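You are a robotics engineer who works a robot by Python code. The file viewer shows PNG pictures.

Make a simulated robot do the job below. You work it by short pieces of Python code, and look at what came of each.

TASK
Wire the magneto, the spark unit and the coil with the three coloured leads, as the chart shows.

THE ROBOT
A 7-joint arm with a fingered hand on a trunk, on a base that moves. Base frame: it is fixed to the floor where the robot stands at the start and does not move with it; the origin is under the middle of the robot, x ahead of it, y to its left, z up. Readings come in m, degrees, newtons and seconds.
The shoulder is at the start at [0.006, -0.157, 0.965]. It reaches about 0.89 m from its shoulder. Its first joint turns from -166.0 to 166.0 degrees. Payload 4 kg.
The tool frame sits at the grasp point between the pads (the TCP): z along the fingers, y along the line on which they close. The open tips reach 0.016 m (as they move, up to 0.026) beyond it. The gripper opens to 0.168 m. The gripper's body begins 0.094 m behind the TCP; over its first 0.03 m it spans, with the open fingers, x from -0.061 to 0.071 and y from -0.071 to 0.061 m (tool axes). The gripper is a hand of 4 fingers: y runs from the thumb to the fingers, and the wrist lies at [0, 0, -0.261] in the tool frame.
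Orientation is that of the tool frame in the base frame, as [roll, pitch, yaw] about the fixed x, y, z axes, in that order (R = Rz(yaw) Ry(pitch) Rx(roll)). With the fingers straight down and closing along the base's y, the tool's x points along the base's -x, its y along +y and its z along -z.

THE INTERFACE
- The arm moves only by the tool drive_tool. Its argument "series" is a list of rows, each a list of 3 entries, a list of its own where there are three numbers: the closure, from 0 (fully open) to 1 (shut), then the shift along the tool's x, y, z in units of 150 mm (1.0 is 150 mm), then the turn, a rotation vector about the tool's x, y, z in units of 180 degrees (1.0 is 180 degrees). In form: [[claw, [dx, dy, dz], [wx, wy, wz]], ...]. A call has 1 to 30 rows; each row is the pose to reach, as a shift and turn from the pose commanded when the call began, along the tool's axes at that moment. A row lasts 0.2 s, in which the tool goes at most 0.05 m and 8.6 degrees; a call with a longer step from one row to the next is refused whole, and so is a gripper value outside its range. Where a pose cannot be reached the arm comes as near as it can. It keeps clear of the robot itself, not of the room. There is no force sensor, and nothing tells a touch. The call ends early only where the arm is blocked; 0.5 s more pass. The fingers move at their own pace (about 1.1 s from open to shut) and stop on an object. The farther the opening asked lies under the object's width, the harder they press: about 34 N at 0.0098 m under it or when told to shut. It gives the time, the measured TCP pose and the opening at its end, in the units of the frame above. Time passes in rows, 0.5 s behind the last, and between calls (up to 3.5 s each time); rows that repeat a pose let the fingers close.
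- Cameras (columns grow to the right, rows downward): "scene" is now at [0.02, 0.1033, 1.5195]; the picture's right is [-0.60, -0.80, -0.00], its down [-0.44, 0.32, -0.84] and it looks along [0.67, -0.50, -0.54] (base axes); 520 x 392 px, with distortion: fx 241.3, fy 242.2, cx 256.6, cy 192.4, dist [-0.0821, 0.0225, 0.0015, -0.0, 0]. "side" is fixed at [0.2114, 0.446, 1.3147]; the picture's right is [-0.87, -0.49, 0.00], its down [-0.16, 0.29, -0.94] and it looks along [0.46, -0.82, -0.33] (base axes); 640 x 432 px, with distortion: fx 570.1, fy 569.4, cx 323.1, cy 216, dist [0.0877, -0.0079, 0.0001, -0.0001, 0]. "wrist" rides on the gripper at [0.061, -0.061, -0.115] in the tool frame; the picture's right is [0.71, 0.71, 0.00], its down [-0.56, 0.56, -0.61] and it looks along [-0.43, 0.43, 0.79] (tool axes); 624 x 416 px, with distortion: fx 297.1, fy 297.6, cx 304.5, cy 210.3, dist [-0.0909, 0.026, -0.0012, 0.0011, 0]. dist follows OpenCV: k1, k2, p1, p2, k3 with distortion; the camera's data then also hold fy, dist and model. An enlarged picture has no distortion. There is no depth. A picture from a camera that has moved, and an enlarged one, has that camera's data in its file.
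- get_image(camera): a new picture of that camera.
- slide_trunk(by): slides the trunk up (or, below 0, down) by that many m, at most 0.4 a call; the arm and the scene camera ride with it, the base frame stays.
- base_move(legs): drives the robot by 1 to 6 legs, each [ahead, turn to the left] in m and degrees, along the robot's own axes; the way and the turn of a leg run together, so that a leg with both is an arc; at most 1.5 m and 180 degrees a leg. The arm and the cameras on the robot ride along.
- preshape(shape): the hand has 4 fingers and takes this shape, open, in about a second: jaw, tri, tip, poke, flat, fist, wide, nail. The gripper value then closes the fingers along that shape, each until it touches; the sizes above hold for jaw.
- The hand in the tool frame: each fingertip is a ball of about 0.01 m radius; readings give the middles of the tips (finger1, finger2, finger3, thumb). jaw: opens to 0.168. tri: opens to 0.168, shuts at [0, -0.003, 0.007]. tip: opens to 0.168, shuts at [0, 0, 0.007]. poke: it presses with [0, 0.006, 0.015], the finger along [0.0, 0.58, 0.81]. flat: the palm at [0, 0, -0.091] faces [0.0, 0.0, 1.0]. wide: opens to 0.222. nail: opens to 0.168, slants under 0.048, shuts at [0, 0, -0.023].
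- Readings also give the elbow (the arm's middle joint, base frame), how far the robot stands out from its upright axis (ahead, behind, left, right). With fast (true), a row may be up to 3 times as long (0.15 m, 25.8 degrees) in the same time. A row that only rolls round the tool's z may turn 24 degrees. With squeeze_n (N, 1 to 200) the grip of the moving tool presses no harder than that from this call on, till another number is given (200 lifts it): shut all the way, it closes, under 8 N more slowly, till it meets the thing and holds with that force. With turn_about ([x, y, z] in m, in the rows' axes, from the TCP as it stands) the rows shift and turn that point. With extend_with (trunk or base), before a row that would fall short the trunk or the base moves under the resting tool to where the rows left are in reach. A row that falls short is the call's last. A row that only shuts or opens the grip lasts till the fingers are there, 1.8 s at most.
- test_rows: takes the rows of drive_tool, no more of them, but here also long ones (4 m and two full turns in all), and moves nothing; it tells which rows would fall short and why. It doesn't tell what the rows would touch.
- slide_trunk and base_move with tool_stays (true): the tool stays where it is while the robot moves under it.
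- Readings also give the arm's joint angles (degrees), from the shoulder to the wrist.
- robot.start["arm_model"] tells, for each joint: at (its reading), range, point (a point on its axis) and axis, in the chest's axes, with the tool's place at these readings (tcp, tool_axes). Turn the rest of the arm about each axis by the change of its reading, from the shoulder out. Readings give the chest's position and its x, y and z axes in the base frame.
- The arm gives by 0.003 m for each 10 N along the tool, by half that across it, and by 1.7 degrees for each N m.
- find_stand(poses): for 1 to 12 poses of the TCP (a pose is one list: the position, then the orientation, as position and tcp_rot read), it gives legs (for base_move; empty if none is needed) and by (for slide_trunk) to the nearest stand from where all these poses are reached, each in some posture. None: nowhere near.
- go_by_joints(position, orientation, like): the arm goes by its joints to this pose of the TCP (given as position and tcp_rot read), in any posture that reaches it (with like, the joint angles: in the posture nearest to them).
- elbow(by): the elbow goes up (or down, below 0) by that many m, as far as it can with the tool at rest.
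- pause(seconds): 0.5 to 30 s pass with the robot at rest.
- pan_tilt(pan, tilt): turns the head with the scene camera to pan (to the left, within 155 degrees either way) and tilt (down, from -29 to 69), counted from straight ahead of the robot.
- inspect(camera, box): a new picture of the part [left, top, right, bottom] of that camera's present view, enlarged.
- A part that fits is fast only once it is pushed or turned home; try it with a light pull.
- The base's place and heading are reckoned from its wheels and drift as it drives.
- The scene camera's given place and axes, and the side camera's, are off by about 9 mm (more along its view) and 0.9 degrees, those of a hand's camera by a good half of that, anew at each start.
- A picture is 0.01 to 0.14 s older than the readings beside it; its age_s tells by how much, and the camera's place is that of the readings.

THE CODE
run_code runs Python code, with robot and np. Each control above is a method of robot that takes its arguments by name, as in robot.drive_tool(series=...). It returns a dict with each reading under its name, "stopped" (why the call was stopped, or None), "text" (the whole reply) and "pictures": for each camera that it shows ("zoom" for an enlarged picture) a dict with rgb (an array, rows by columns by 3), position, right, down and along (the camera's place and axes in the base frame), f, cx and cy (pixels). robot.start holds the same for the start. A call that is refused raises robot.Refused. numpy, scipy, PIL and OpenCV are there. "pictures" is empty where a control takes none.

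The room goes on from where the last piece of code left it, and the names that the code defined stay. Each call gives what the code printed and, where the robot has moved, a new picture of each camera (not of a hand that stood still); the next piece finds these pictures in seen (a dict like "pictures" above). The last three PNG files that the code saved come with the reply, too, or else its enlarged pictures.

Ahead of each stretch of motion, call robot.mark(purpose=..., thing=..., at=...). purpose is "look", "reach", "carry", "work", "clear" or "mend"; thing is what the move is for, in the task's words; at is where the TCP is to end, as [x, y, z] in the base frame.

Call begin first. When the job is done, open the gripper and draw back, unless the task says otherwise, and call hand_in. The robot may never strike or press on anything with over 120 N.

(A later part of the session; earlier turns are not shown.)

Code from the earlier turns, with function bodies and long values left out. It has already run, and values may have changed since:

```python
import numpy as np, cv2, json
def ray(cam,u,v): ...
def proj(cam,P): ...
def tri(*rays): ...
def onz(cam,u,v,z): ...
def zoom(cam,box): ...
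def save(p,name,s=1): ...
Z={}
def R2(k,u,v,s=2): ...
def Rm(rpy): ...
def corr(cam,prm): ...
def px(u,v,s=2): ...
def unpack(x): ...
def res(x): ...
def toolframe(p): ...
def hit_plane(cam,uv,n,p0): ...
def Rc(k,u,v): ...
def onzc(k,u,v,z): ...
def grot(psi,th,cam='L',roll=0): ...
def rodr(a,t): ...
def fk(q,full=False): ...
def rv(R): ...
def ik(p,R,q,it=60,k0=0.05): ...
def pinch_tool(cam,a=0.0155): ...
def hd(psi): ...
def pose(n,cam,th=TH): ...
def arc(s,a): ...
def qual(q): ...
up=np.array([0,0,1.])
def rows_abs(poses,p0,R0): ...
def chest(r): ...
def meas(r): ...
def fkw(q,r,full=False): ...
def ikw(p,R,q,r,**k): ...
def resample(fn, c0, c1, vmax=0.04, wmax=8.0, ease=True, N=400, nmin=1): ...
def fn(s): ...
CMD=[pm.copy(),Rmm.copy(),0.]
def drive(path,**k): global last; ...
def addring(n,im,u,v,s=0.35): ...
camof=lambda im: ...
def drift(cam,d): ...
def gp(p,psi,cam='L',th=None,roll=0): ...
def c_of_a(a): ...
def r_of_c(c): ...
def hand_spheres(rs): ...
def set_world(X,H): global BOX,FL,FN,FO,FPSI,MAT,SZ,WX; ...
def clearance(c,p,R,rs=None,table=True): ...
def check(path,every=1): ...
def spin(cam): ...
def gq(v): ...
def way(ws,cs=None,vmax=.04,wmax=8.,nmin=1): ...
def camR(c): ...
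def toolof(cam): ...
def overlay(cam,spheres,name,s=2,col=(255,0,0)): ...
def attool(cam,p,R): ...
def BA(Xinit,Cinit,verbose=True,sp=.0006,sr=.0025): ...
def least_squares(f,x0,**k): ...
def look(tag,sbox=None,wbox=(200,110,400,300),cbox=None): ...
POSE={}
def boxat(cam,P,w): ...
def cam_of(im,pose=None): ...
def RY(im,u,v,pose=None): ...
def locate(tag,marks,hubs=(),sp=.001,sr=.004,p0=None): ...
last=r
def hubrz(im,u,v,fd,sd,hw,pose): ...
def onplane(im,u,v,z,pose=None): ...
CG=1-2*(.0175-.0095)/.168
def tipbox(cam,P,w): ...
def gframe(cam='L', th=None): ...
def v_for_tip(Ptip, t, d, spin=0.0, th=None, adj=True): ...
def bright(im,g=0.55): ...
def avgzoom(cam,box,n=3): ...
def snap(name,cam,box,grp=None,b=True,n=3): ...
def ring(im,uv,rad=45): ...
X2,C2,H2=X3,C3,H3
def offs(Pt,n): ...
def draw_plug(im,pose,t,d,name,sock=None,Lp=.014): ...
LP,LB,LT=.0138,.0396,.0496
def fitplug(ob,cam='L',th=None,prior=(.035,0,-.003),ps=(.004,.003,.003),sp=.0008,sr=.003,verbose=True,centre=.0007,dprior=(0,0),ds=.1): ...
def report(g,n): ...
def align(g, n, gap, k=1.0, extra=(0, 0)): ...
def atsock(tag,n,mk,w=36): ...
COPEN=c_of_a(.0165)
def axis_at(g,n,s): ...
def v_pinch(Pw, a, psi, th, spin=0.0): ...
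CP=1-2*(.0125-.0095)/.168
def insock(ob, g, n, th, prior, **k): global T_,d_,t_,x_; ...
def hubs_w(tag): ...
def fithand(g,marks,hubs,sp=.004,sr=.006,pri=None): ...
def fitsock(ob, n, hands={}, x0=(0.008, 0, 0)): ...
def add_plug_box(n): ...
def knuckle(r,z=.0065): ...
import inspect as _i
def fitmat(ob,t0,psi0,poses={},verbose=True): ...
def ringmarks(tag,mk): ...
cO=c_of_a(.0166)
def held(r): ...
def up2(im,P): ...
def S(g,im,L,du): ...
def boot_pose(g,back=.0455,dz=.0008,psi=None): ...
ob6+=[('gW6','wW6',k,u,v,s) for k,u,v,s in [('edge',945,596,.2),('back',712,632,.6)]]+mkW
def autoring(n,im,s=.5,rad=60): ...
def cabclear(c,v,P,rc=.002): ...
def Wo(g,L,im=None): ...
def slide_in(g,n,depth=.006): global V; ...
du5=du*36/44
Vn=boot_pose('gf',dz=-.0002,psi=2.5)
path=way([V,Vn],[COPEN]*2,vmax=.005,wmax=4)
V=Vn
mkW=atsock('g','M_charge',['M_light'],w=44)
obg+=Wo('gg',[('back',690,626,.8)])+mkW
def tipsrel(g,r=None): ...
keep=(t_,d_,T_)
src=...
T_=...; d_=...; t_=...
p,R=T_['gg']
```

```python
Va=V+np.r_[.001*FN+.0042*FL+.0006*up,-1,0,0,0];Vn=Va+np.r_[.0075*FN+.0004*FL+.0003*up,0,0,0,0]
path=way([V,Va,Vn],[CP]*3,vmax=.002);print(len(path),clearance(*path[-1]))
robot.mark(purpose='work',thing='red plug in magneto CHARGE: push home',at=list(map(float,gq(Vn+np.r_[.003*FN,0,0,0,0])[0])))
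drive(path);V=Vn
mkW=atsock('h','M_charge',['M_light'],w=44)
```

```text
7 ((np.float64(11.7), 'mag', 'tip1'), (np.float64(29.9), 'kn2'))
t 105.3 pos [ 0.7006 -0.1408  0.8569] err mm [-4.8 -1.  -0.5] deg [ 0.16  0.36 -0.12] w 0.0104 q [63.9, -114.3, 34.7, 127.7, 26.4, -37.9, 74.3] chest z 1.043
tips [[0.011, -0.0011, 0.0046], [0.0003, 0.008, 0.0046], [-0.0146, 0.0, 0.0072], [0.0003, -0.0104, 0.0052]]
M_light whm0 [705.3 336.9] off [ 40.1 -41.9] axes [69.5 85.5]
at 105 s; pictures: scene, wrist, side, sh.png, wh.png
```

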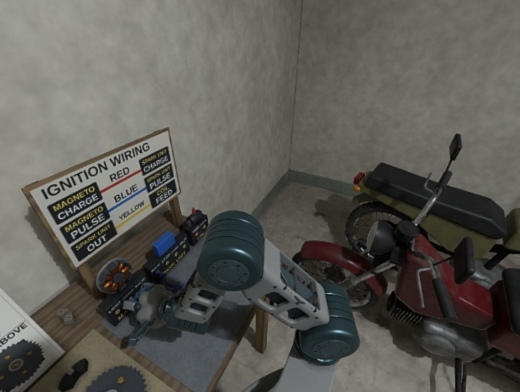

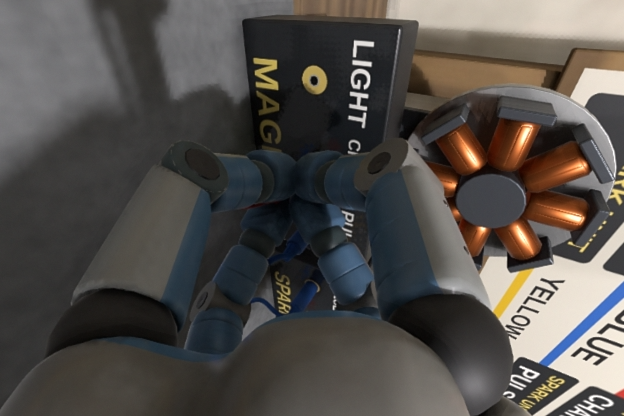

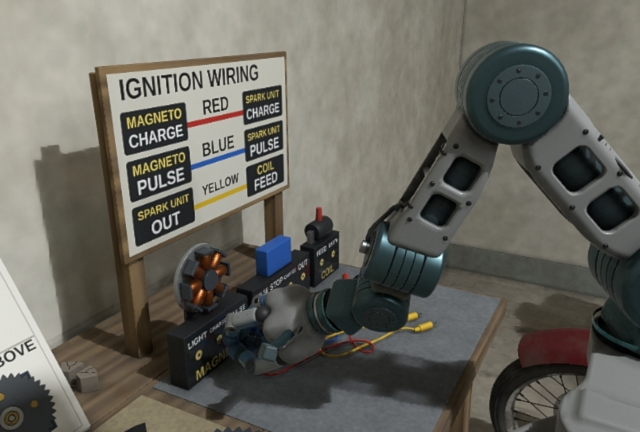

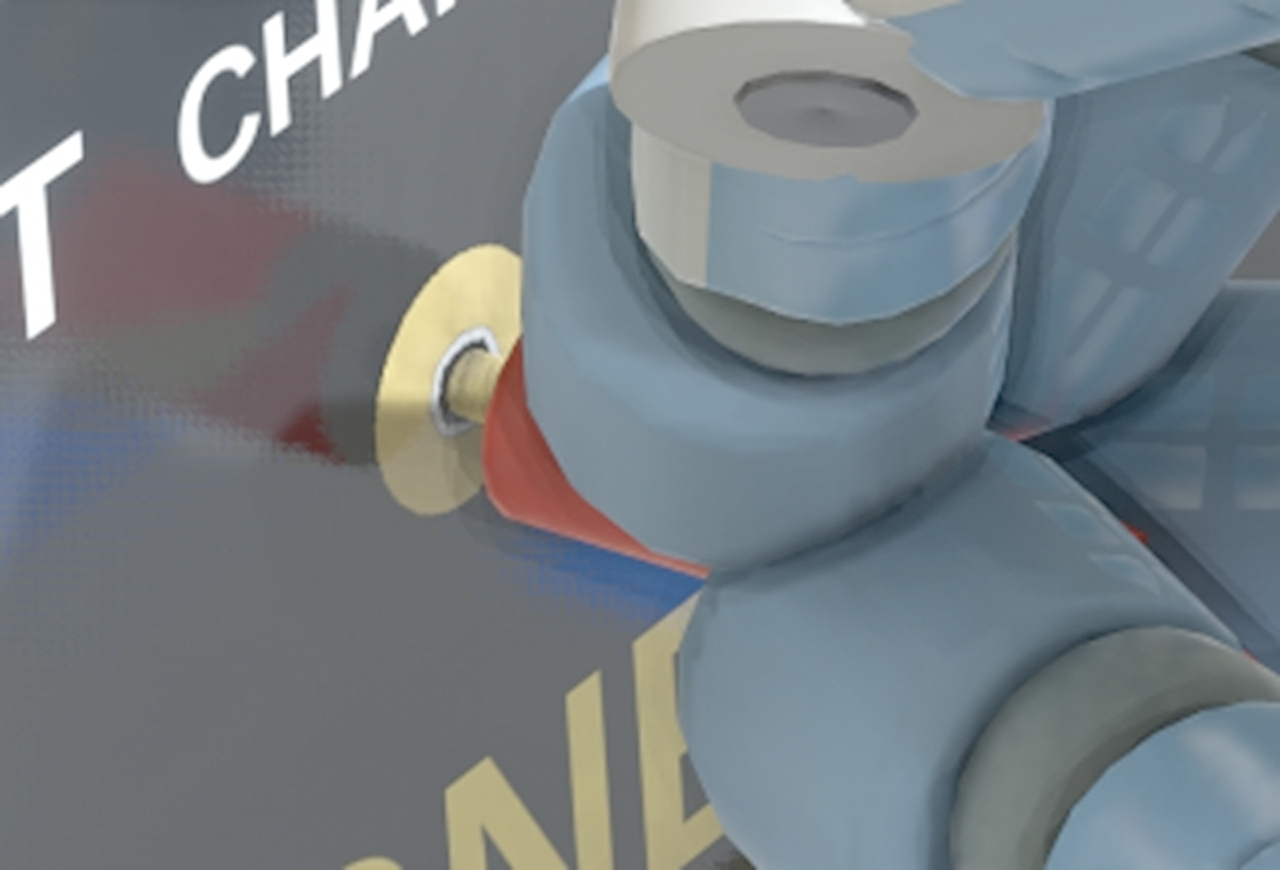

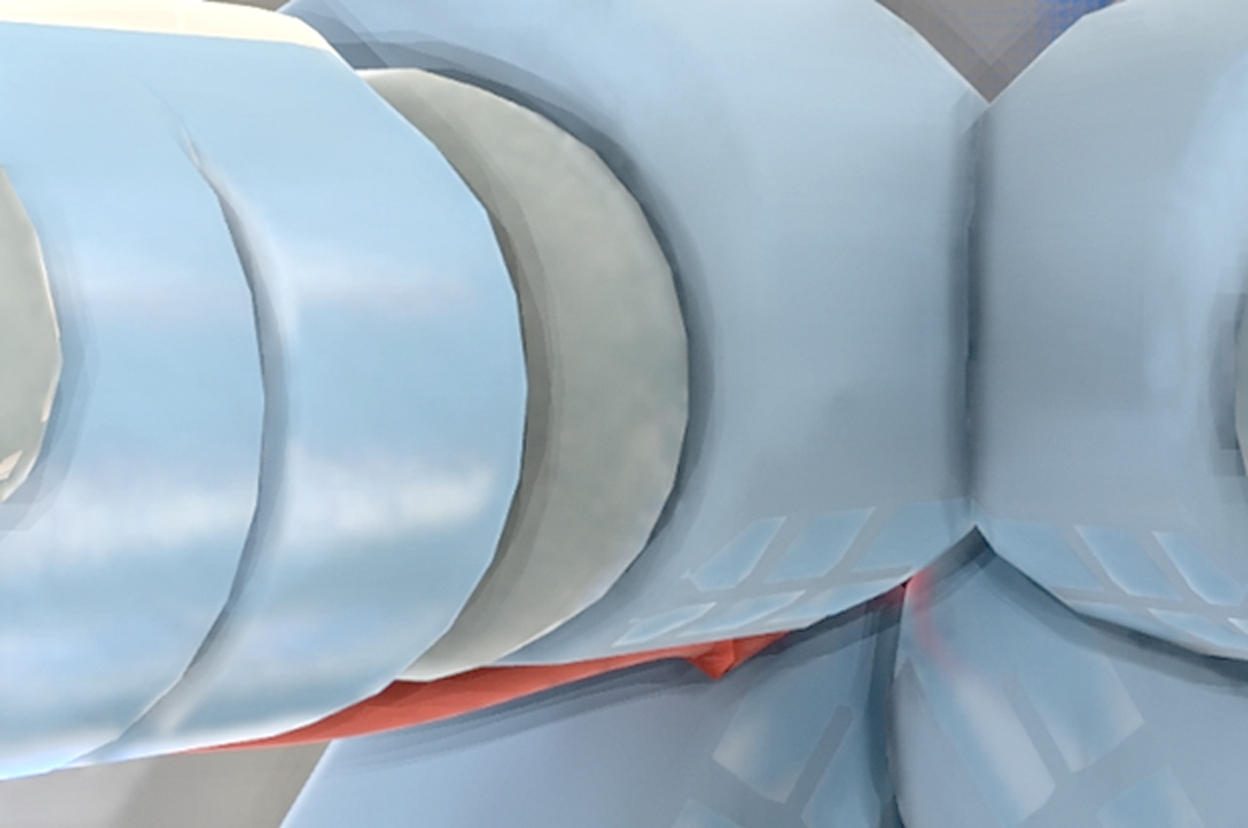

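```python
Vn=V+np.r_[.0085*FN+.0004*FL+.0003*up,0,0,0,0]
drive(way([V,Vn],[CP]*2,vmax=.002));V=Vn
snap('si','side',boxat('side',X2['M_charge']-.012*FN,44))
```

```text
t 106.7 pos [ 0.7056 -0.1407  0.8568] err mm [-8.3 -1.5 -0.9] deg [ 0.11  0.48 -0.26] w 0.0107 q [62.9, -112.9, 34.8, 126.8, 25.6, -37.0, 73.3] chest z 1.0446
tips [[0.011, -0.0011, 0.0046], [0.0003, 0.008, 0.0046], [-0.0146, 0.0, 0.0072], [0.0003, -0.0104, 0.0052]]
at 107 s; pictures: scene, wrist, side, si.png
```

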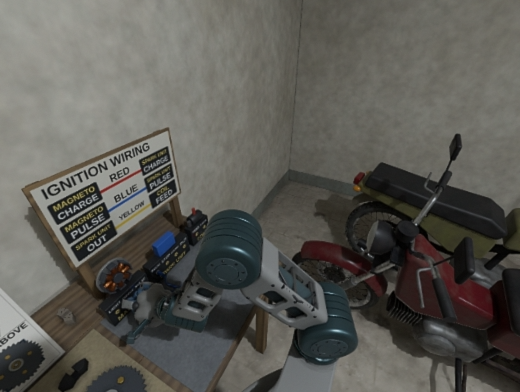

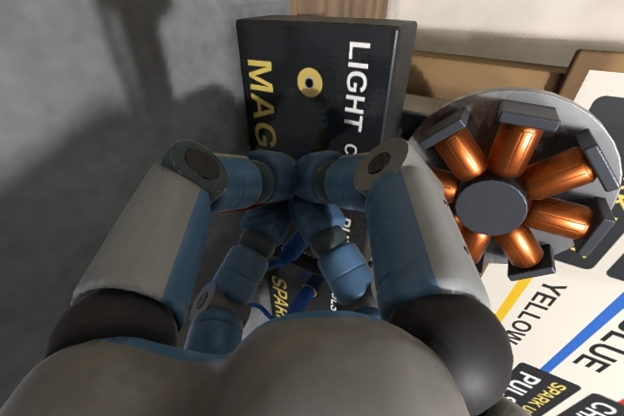

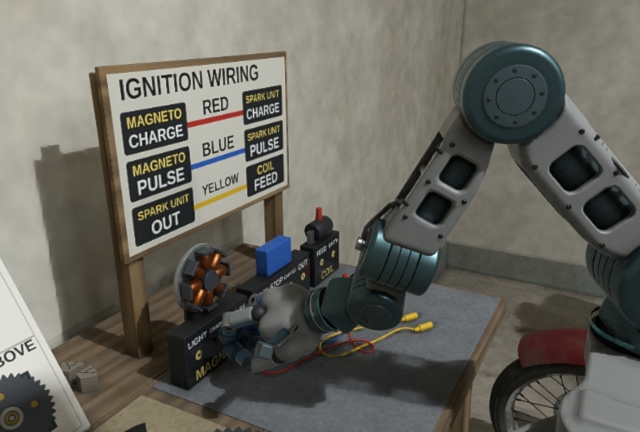

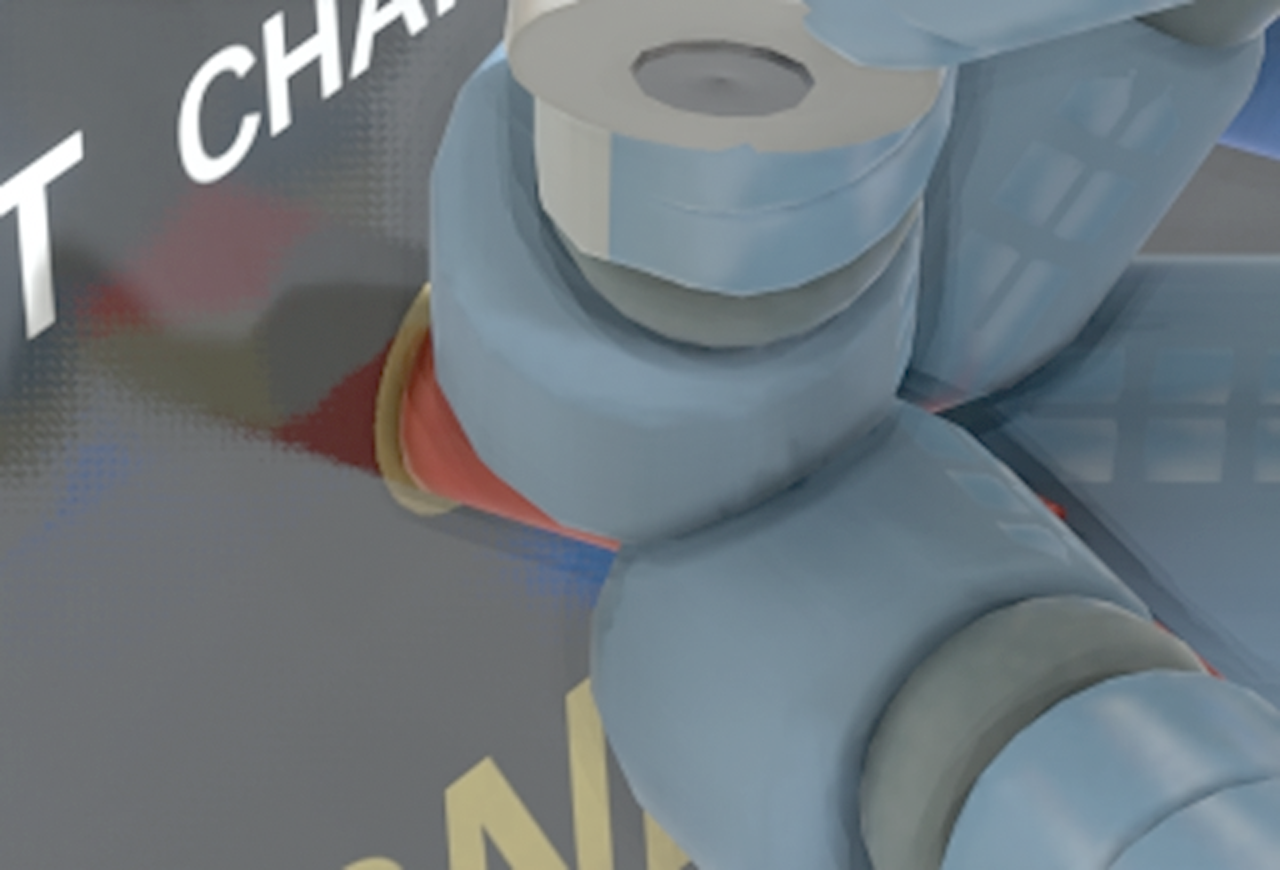

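```python
Vn=V+np.r_[.002*FN+.0003*FL,0,0,0,0]
drive(way([V,Vn],[CP]*2,vmax=.0015));V=Vn
snap('sj','side',boxat('side',X2['M_charge']-.012*FN,44))
Vn=V+np.r_[-.0105*FN-.0012*FL-.0004*up,0,0,0,0]
robot.mark(purpose='work',thing='red plug in magneto CHARGE: light pull',at=list(map(float,gq(Vn)[0])))
drive(way([V,Vn],[CP]*2,vmax=.003));V=Vn
snap('sk','side',boxat('side',X2['M_charge']-.012*FN,44))
add_plug_box('M_charge')
snap('sk2','side',boxat('side',np.array([.62,-.38,.82]),200),b=False)
```

```text
t 107.3 pos [ 0.7059 -0.1405  0.8567] err mm [-10.   -1.6  -1. ] deg [ 0.11  0.73 -0.18] w 0.0108 q [62.7, -112.7, 34.8, 126.7, 25.4, -36.7, 73.1] chest z 1.0446
tips [[0.011, -0.0011, 0.0046], [0.0003, 0.008, 0.0046], [-0.0146, 0.0, 0.0072], [0.0003, -0.0104, 0.0052]]
t 108.7 pos [ 0.7044 -0.1404  0.8575] err mm [-1.  -0.1  0.2] deg [ 0.21 -0.01  0.03] w 0.0109 q [63.5, -113.6, 35.0, 127.3, 26.1, -38.2, 73.9] chest z 1.0441
tips [[0.011, -0.0011, 0.0046], [0.0003, 0.008, 0.0046], [-0.0157, -0.0007, 0.0069], [0.0003, -0.0104, 0.0052]]
at 109 s; pictures: scene, wrist, side, sj.png, sk.png, sk2.png
```

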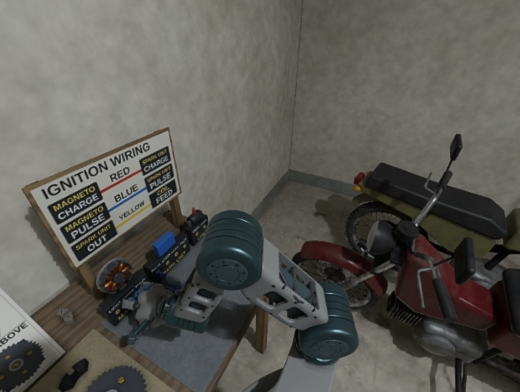

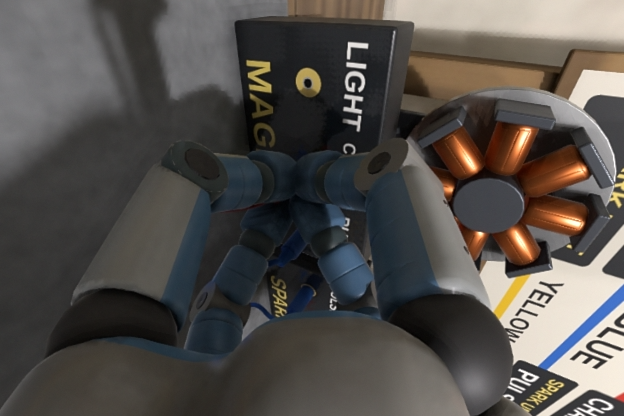

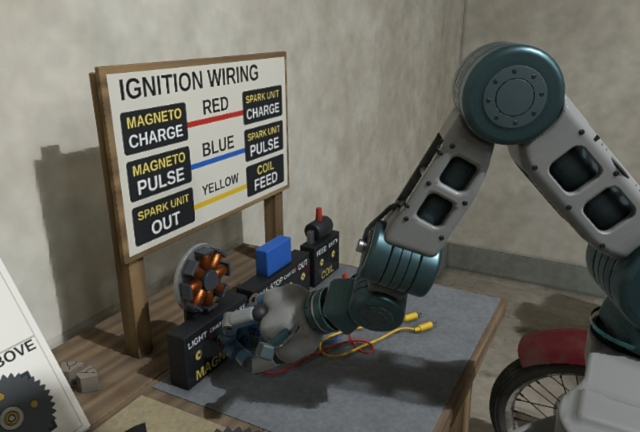

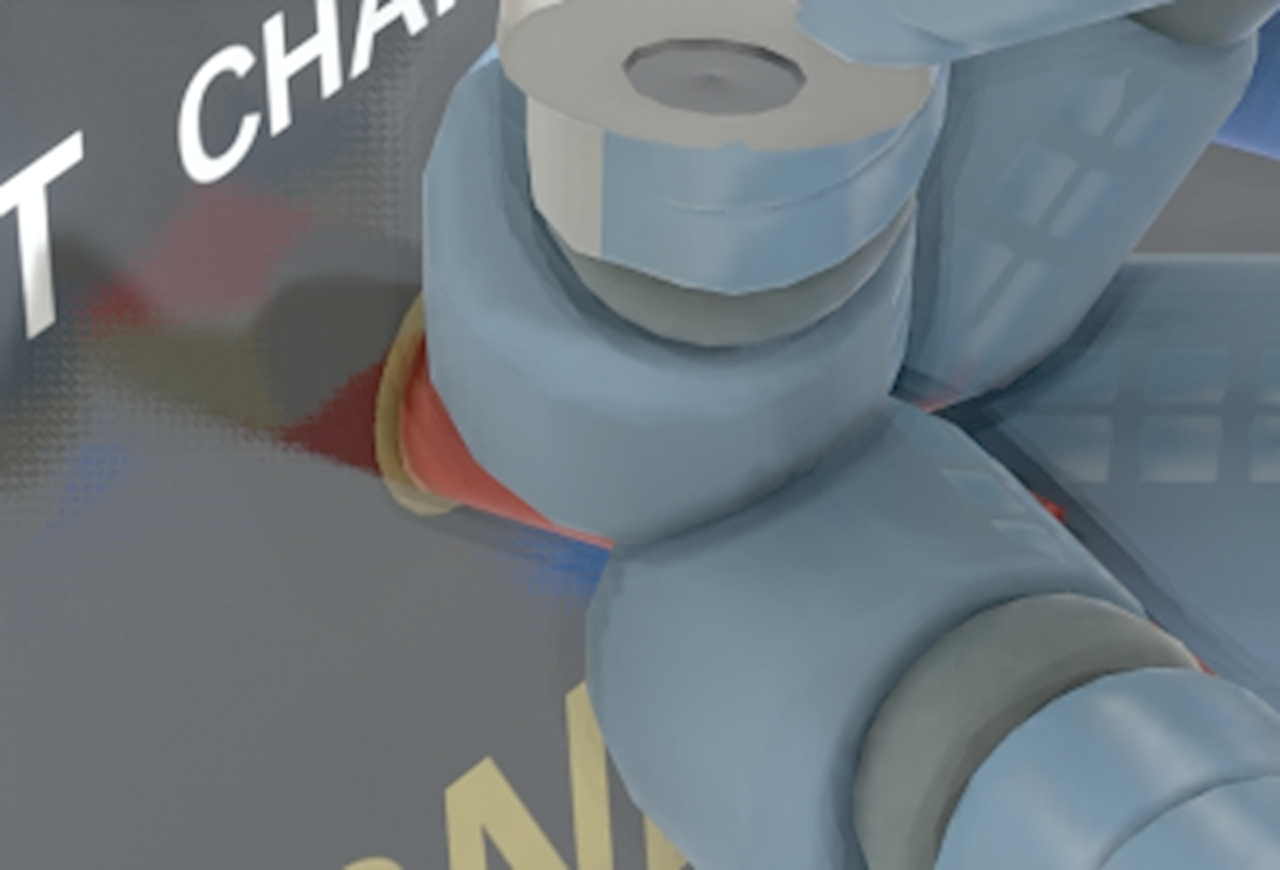

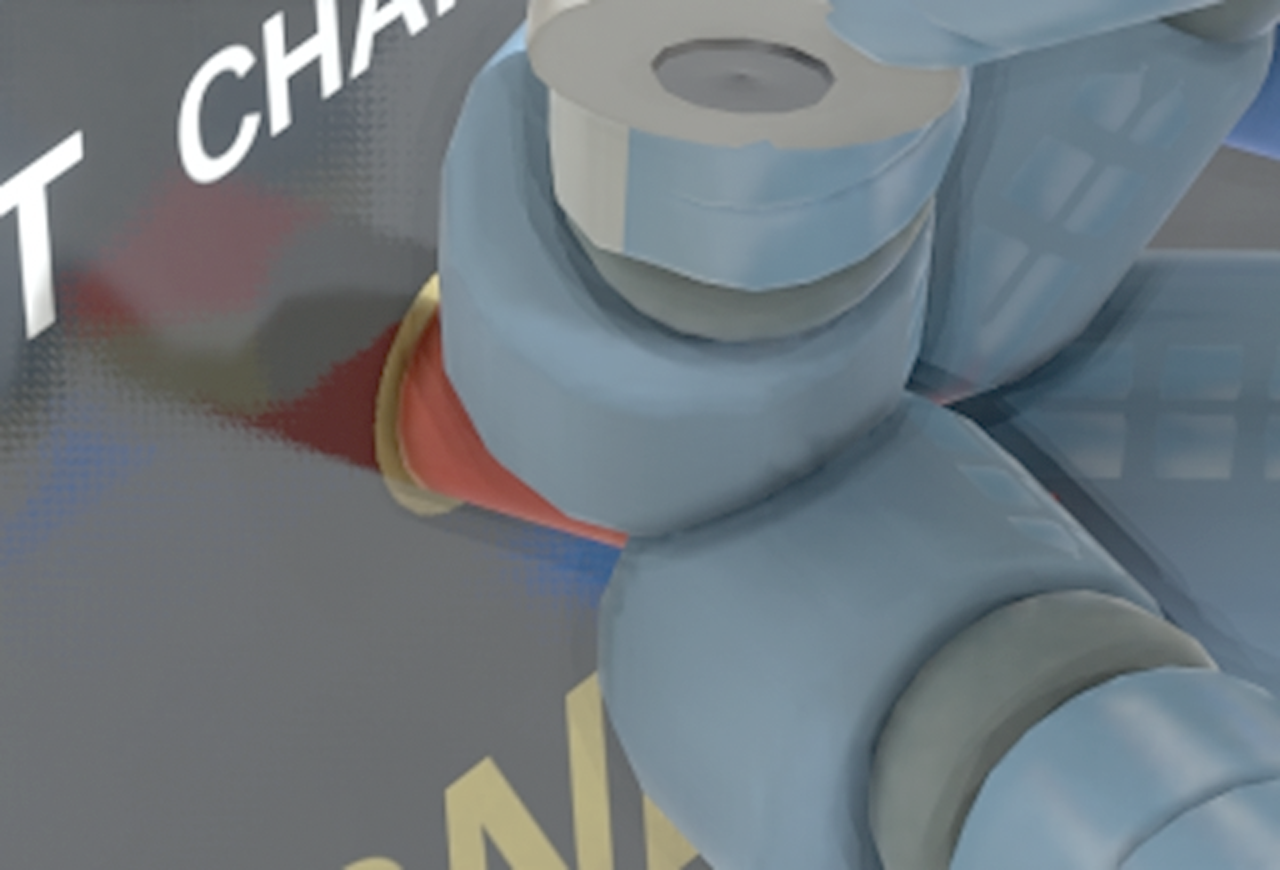

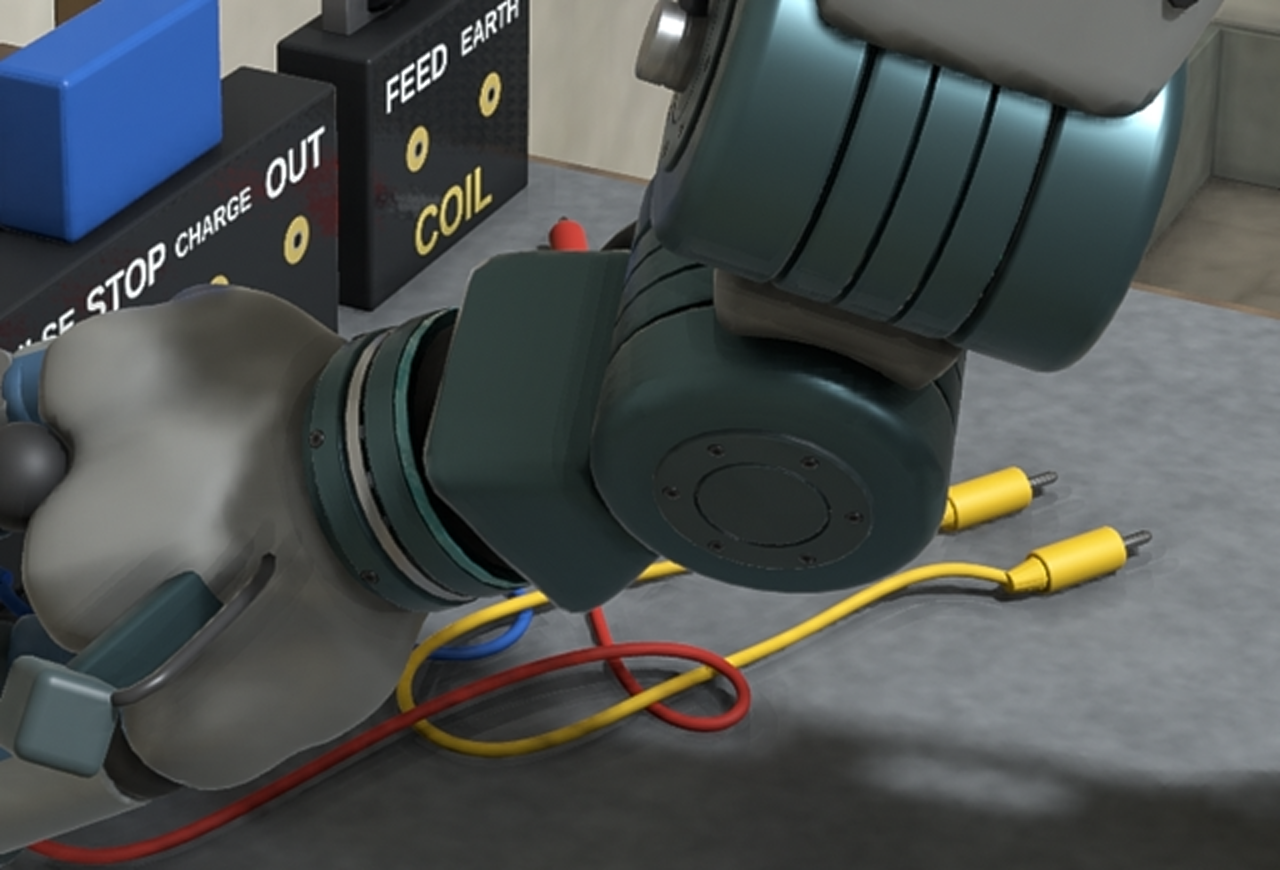

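```python
t1=np.array([.7175,-.5207,.8085]);ps1=-57.7
def kn_low(c,v):
    p,R=gq(v);S_=hand_spheres([r_of_c(c)]*4);return [round(((R@s[0]+p)[2]-MAT)*1e3,1) for s in S_ if s[2] in('kn2','kn3','tip2','tip3')]
cO2=c_of_a(.0162)
def allcl(c,v):
    p,R=gq(v);S_=hand_spheres([r_of_c(c)]*4);P=np.array([s[0] for s in S_])@R.T+p;rad=np.array([s[1] for s in S_]);B=np.stack([(P-FO)@FN,(P-FO)@FL,P[:,2]-MAT],1);out=[]
    for n,(lo,hi) in BOX.items():
        d=np.linalg.norm(np.maximum(0,np.maximum(lo-B,B-hi)),axis=1)-rad;i=d.argmin();out.append((float(round(d[i]*1e3,1)),n,S_[i][2]))
    return sorted(out)[:3]
for dpsi in (3,5,7):
  for roll in (0,2,3):
    for th in (52,54):
        g=t1-.0348*hd(ps1)-.001*hd(ps1+90);g[2]=.8086;v=np.r_[g,ps1+dpsi,th,0,roll]
        print(dpsi,roll,th,allcl(cO2,v),np.array(kn_low(cO2,v)))
```

```text
3 0 52 [(0.5, 'coil', 'kn0'), (3.1, 'module', 'cam'), (3.3, 'spark', 'cam')] [ 5.3 15.8  5.3 15.8]
3 0 54 [(1.9, 'coil', 'kn0'), (3.2, 'spark', 'cam'), (4.9, 'module', 'cam')] [ 5.3 14.   5.3 14. ]
3 2 52 [(2.6, 'coil', 'kn0'), (5.3, 'coiltop', 'kn0'), (5.9, 'module', 'cam')] [ 4.8 14.4  5.9 17.2]
3 2 54 [(4.1, 'coil', 'kn0'), (6.8, 'coiltop', 'kn0'), (7.1, 'spark', 'cam')] [ 4.8 12.6  5.9 15.4]
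3 3 52 [(3.7, 'coil', 'kn0'), (6.2, 'coiltop', 'kn0'), (7.3, 'module', 'cam')] [ 4.5 13.7  6.2 17.9]
3 3 54 [(5.2, 'coil', 'kn0'), (7.7, 'coiltop', 'kn0'), (8.9, 'module', 'cam')] [ 4.5 11.9  6.2 16.1]
5 0 52 [(1.4, 'coil', 'kn0'), (4.6, 'coiltop', 'kn0'), (7.3, 'spark', 'cam')] [ 5.3 15.8  5.3 15.8]
5 0 54 [(2.9, 'coil', 'kn0'), (6.1, 'coiltop', 'kn0'), (7.6, 'spark', 'cam')] [ 5.3 14.   5.3 14. ]
5 2 52 [(3.5, 'coil', 'kn0'), (6.2, 'coiltop', 'kn0'), (10.4, 'module', 'cam')] [ 4.8 14.4  5.9 17.2]
5 2 54 [(5.0, 'coil', 'kn0'), (7.7, 'coiltop', 'kn0'), (11.2, 'spark', 'cam')] [ 4.8 12.6  5.9 15.4]
5 3 52 [(4.6, 'coil', 'kn0'), (7.0, 'coiltop', 'kn0'), (11.8, 'module', 'cam')] [ 4.5 13.7  6.2 17.9]
5 3 54 [(6.1, 'coil', 'kn0'), (8.6, 'coiltop', 'kn0'), (13.1, 'spark', 'cam')] [ 4.5 11.9  6.2 16.1]
7 0 52 [(2.4, 'coil', 'kn0'), (5.5, 'coiltop', 'kn0'), (11.4, 'spark', 'cam')] [ 5.3 15.8  5.3 15.8]
7 0 54 [(3.9, 'coil', 'kn0'), (7.0, 'coiltop', 'kn0'), (12.0, 'spark', 'cam')] [ 5.3 14.   5.3 14. ]
7 2 52 [(4.4, 'coil', 'kn0'), (7.0, 'coiltop', 'kn0'), (15.0, 'module', 'cam')] [ 4.8 14.4  5.9 17.2]
7 2 54 [(6.0, 'coil', 'kn0'), (8.6, 'coiltop', 'kn0'), (15.5, 'spark', 'cam')] [ 4.8 12.6  5.9 15.4]
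7 3 52 [(5.4, 'coil', 'kn0'), (7.9, 'coiltop', 'kn0'), (16.3, 'module', 'cam')] [ 4.5 13.7  6.2 17.9]
7 3 54 [(7.0, 'coil', 'kn0'), (9.5, 'coiltop', 'kn0'), (17.3, 'spark', 'cam')] [ 4.5 11.9  6.2 16.1]
at 109 s; pictures: none, as the robot has not moved
```

```python
g=t1-.0348*hd(ps1)-.001*hd(ps1+90);g[2]=.8085;Vg=np.r_[g,ps1+5,53,0,2]
Vh=Vg+np.r_[-.003,0,.021,0,0,0,0]
w1=V+np.r_[-.014*FN+.008*up,0,-2,0,0]
ws=[V,w1,np.r_[.668,-.180,.885,-4,56,0,0],np.r_[.660,-.36,.89,-32,53,0,1],np.r_[.678,-.472,.858,-50,53,0,2],Vh]
pathR=[(COPEN,)+gq(V)]*2+way(ws,[COPEN]*4+[cO2]*2,vmax=.03,wmax=7)
pathR=[(COPEN,p,R) for c,p,R in pathR]
check(pathR)
assert min(clearance(*x)[0][0] for x in pathR[3:])>4
robot.mark(purpose='reach',thing='second plug of the red lead',at=list(map(float,gq(Vg)[0])))
drive(pathR,squeeze_n=3);V=Vh
mk=ringmarks('l',['C_earth','C_feed'])
snap('wl','wrist',[150,20,450,220],'gl')
snap('sl','side',boxat('side',np.array([.705,-.48,.85]),90))
```

```text
0 0.84 [ 0.705 -0.14   0.857] ((np.float64(2.9), 'plug_M_charge', 'tip2'), (np.float64(24.9), 'kn2'))
1 0.84 [ 0.705 -0.14   0.857] ((np.float64(2.9), 'plug_M_charge', 'tip2'), (np.float64(24.9), 'kn2'))
2 0.84 [ 0.693 -0.141  0.865] ((np.float64(6.2), 'boot_M_charge', 'tip2'), (np.float64(34.3), 'dist2'))
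3 0.84 [ 0.678 -0.154  0.886] ((np.float64(20.8), 'boot_M_charge', 'tip3'), (np.float64(56.4), 'dist2'))
4 0.84 [ 0.671 -0.178  0.902] ((np.float64(38.2), 'boot_M_pulse', 'tip2'), (np.float64(71.7), 'tip2'))
5 0.84 [ 0.668 -0.208  0.904] ((np.float64(39.3), 'boot_M_pulse', 'tip3'), (np.float64(73.8), 'tip2'))
6 0.84 [ 0.667 -0.238  0.905] ((np.float64(46.8), 'boot_S_pulse', 'tip2'), (np.float64(75.0), 'tip2'))
7 0.84 [ 0.665 -0.268  0.906] ((np.float64(42.4), 'boot_S_pulse', 'tip3'), (np.float64(75.8), 'tip2'))
8 0.84 [ 0.664 -0.298  0.906] ((np.float64(46.3), 'boot_S_pulse', 'tip3'), (np.float64(76.4), 'tip2'))
9 0.84 [ 0.663 -0.327  0.906] ((np.float64(50.5), 'module', 'tip0'), (np.float64(76.6), 'tip2'))
10 0.84 [ 0.663 -0.357  0.907] ((np.float64(51.0), 'module', 'tip0'), (np.float64(76.7), 'tip2'))
11 0.84 [ 0.664 -0.387  0.905] ((np.float64(50.6), 'module', 'dist0'), (np.float64(74.8), 'tip2'))
12 0.84 [ 0.667 -0.416  0.899] ((np.float64(47.4), 'spark', 'tip0'), (np.float64(69.0), 'tip2'))
13 0.84 [ 0.671 -0.444  0.89 ] ((np.float64(40.9), 'coil', 'tip0'), (np.float64(59.9), 'tip2'))
14 0.84 [ 0.678 -0.471  0.878] ((np.float64(32.7), 'coiltop', 'kn0'), (np.float64(47.4), 'tip2'))
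15 0.84 [ 0.69  -0.489  0.858] ((np.float64(16.3), 'coiltop', 'kn0'), (np.float64(27.6), 'tip2'))
16 0.84 [ 0.697 -0.495  0.846] ((np.float64(9.0), 'coiltop', 'kn0'), (np.float64(15.9), 'tip2'))
every row is in reach
t 113.4 pos [ 0.6949 -0.4964  0.8454] err mm [-2.  -1.3 -0.7] deg [-0.23 -0.13  0.1 ] w 0.0269 q [62.1, -79.8, 42.0, 105.9, 34.1, -10.0, 83.9] chest z 1.0422
tips [[0.0222, 0.0005, 0.0063], [-0.0002, 0.0235, 0.0067], [-0.0233, 0.0, 0.0069], [-0.0001, -0.0231, 0.0067]]
none C_earth wlm0
none C_feed wlm1
at 113 s; pictures: scene, wrist, side, wl.png, sl.png
```

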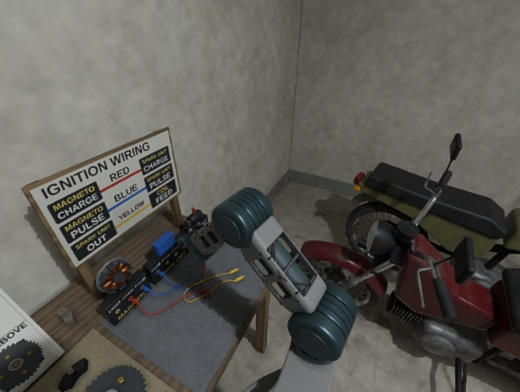

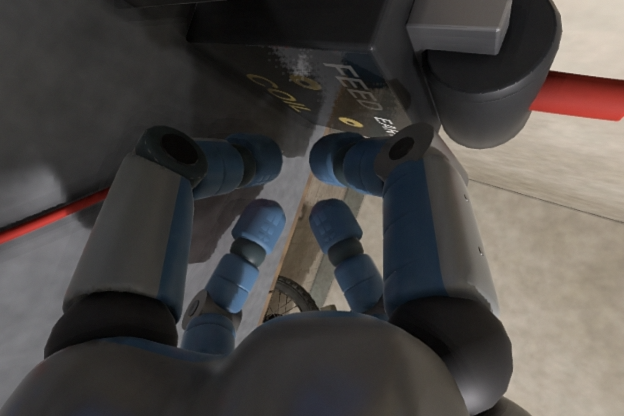

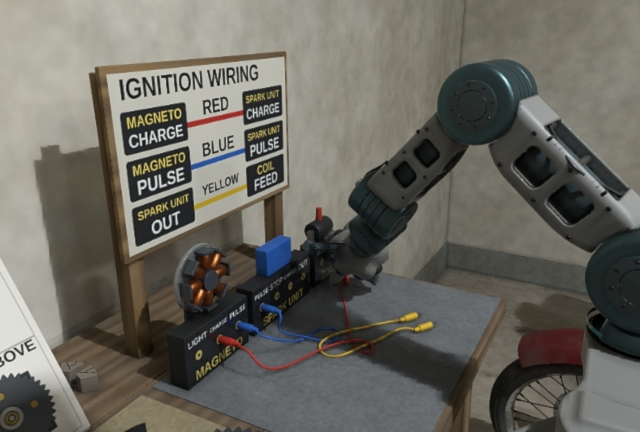

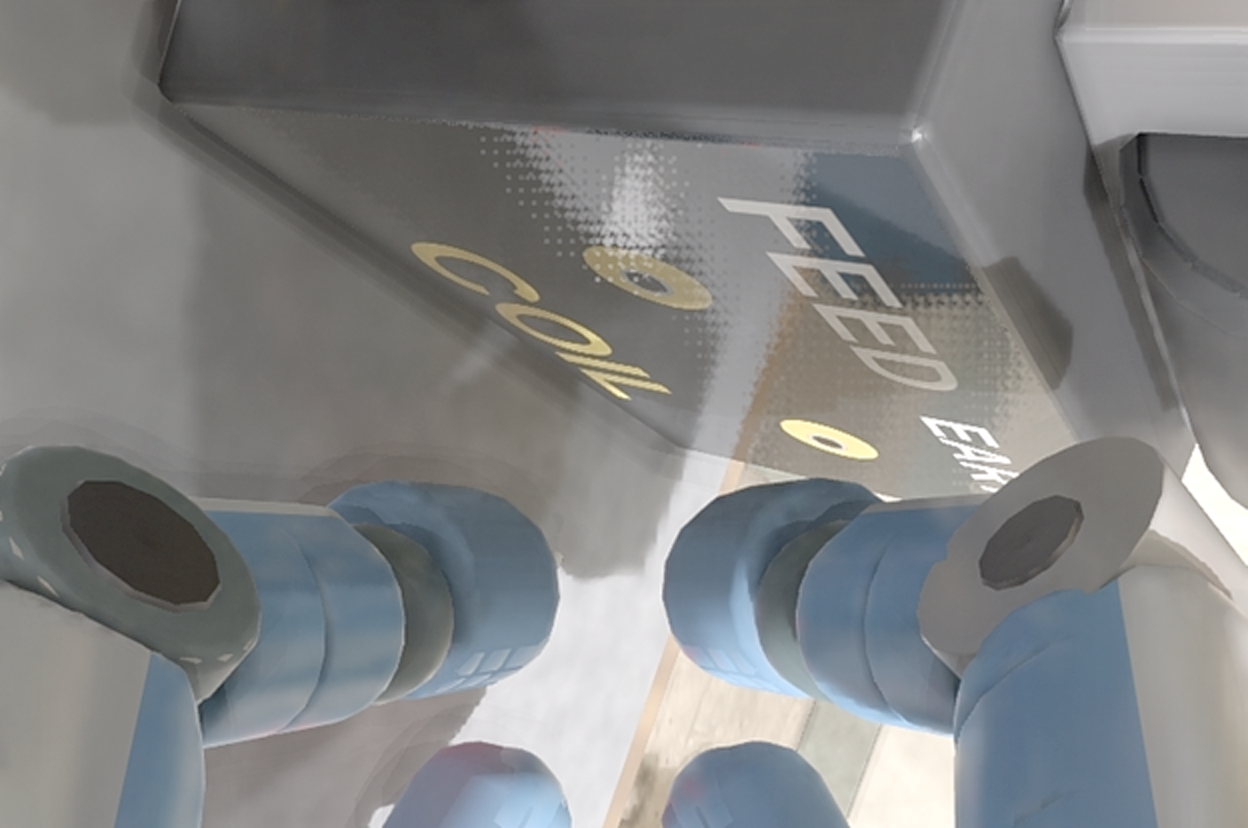

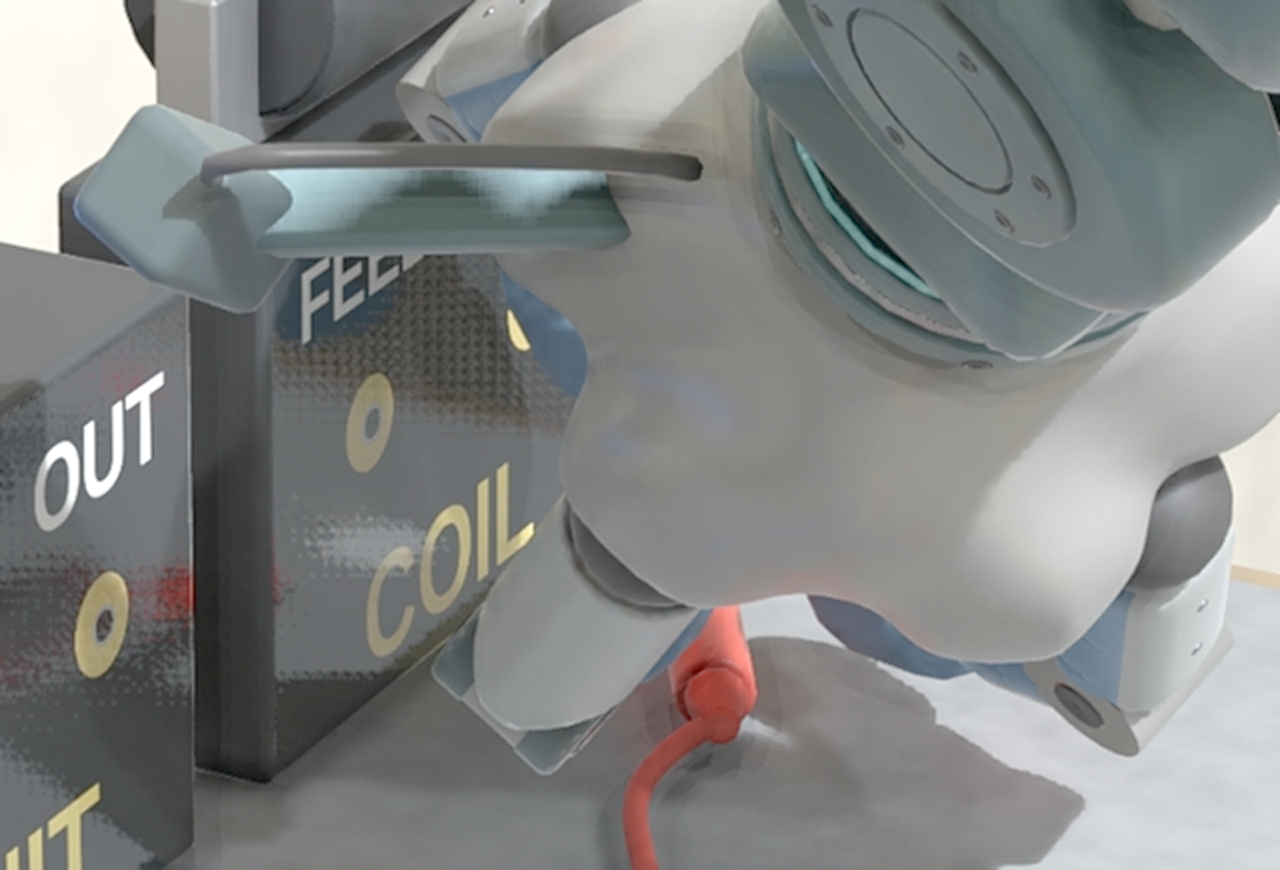

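```python
mk=[('gl','wl','mark',649,279,.3,'C_feed'),('gl','wl','mark',828,439,.3,'C_earth')]
pl=fithand('gl',mk,[],sp=.002,sr=.004)
print(onplane('sl',722,727,H2[2]),t1-LT*hd(ps1))
ob1s=[('sl','back',722,727,.5),('sl','edge',738,606,.3),('sl','edge',756,685,.3),('sl','edge',672,685,.3)]
print(up2('sl',t1-LT*hd(ps1)))
dev=pl[0]-CMD[0];print(dev)
print('r1 tip in wrist',(proj(cam_of('wl',pl),t1)+.5)*2-.5)
# earlier view of r1 with the ring for the hand's place
print(up2('wam0',X2['C_earth']))
save(bright(Z['wam0']),'d1.png',2)
```

```text
gl dev [-2.92 -0.83 -0.35] +- [0.45 1.24 0.86] [-0.  0.  0.] +- [0.22 0.23 0.21] res [0.2 0.  0.  0. ]
[ 0.6911 -0.4787  0.8085] [ 0.691  -0.4788  0.8085]
[[722.5382 726.9318]]
[-0.0029 -0.0008 -0.0003]
r1 tip in wrist [[557.1564 556.084 ]]
[[614.7725 425.0862]]
at 113 s; pictures: d1.png
```

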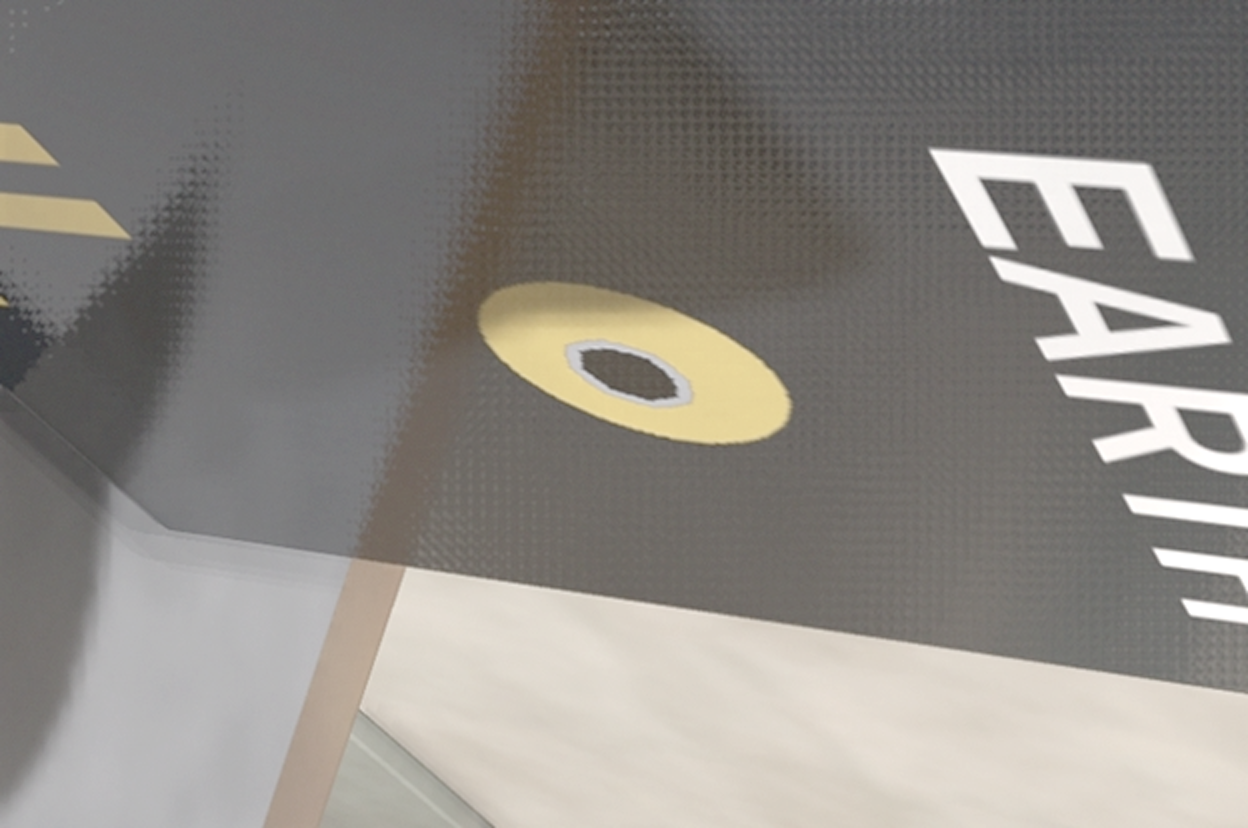

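```python
Vg2=Vg+np.r_[.0026,.0006,-.0001,0,0,0,0]
path=way([V,Vg2+np.r_[.014*up,0,0,0,0],Vg2],[cO]*3,vmax=.005)
path[-1:]=[(cO,)+gq(Vg2+np.r_[.0015*up,0,0,0,0]),(cO,)+gq(Vg2)]
path=[(COPEN,p,R) for c,p,R in path]
print([allcl(COPEN,v)[0] for v in (Vg2+np.r_[dev,0,0,0,0],Vg2+np.r_[dev+.014*up,0,0,0,0])])
drive(path+[(CG,)+gq(Vg2)]*7,squeeze_n=3);V=Vg2
POSE['gm']=(CMD[0].copy(),CMD[1].copy(),last)
snap('wm','wrist',[215,140,335,220],'gm')
snap('sm','side',boxat('side',np.array([.705,-.48,.85]),90))
```

```text
[(4.4, 'coil', 'kn0'), (6.2, 'coil', 'kn0')]
t 116.2 pos [ 0.7006 -0.4946  0.826 ] err mm [-1.9 -0.1  1. ] deg [-0.01  0.09 -0.12] w 0.019 q [63.1, -81.3, 46.7, 102.5, 34.5, -10.6, 85.1] chest z 1.0465
tips [[0.0158, 0.0003, 0.0048], [-0.0003, 0.0148, 0.0049], [-0.0178, -0.0001, 0.0064], [0.0, -0.0181, 0.0057]]
at 116 s; pictures: scene, wrist, side, wm.png, sm.png
```

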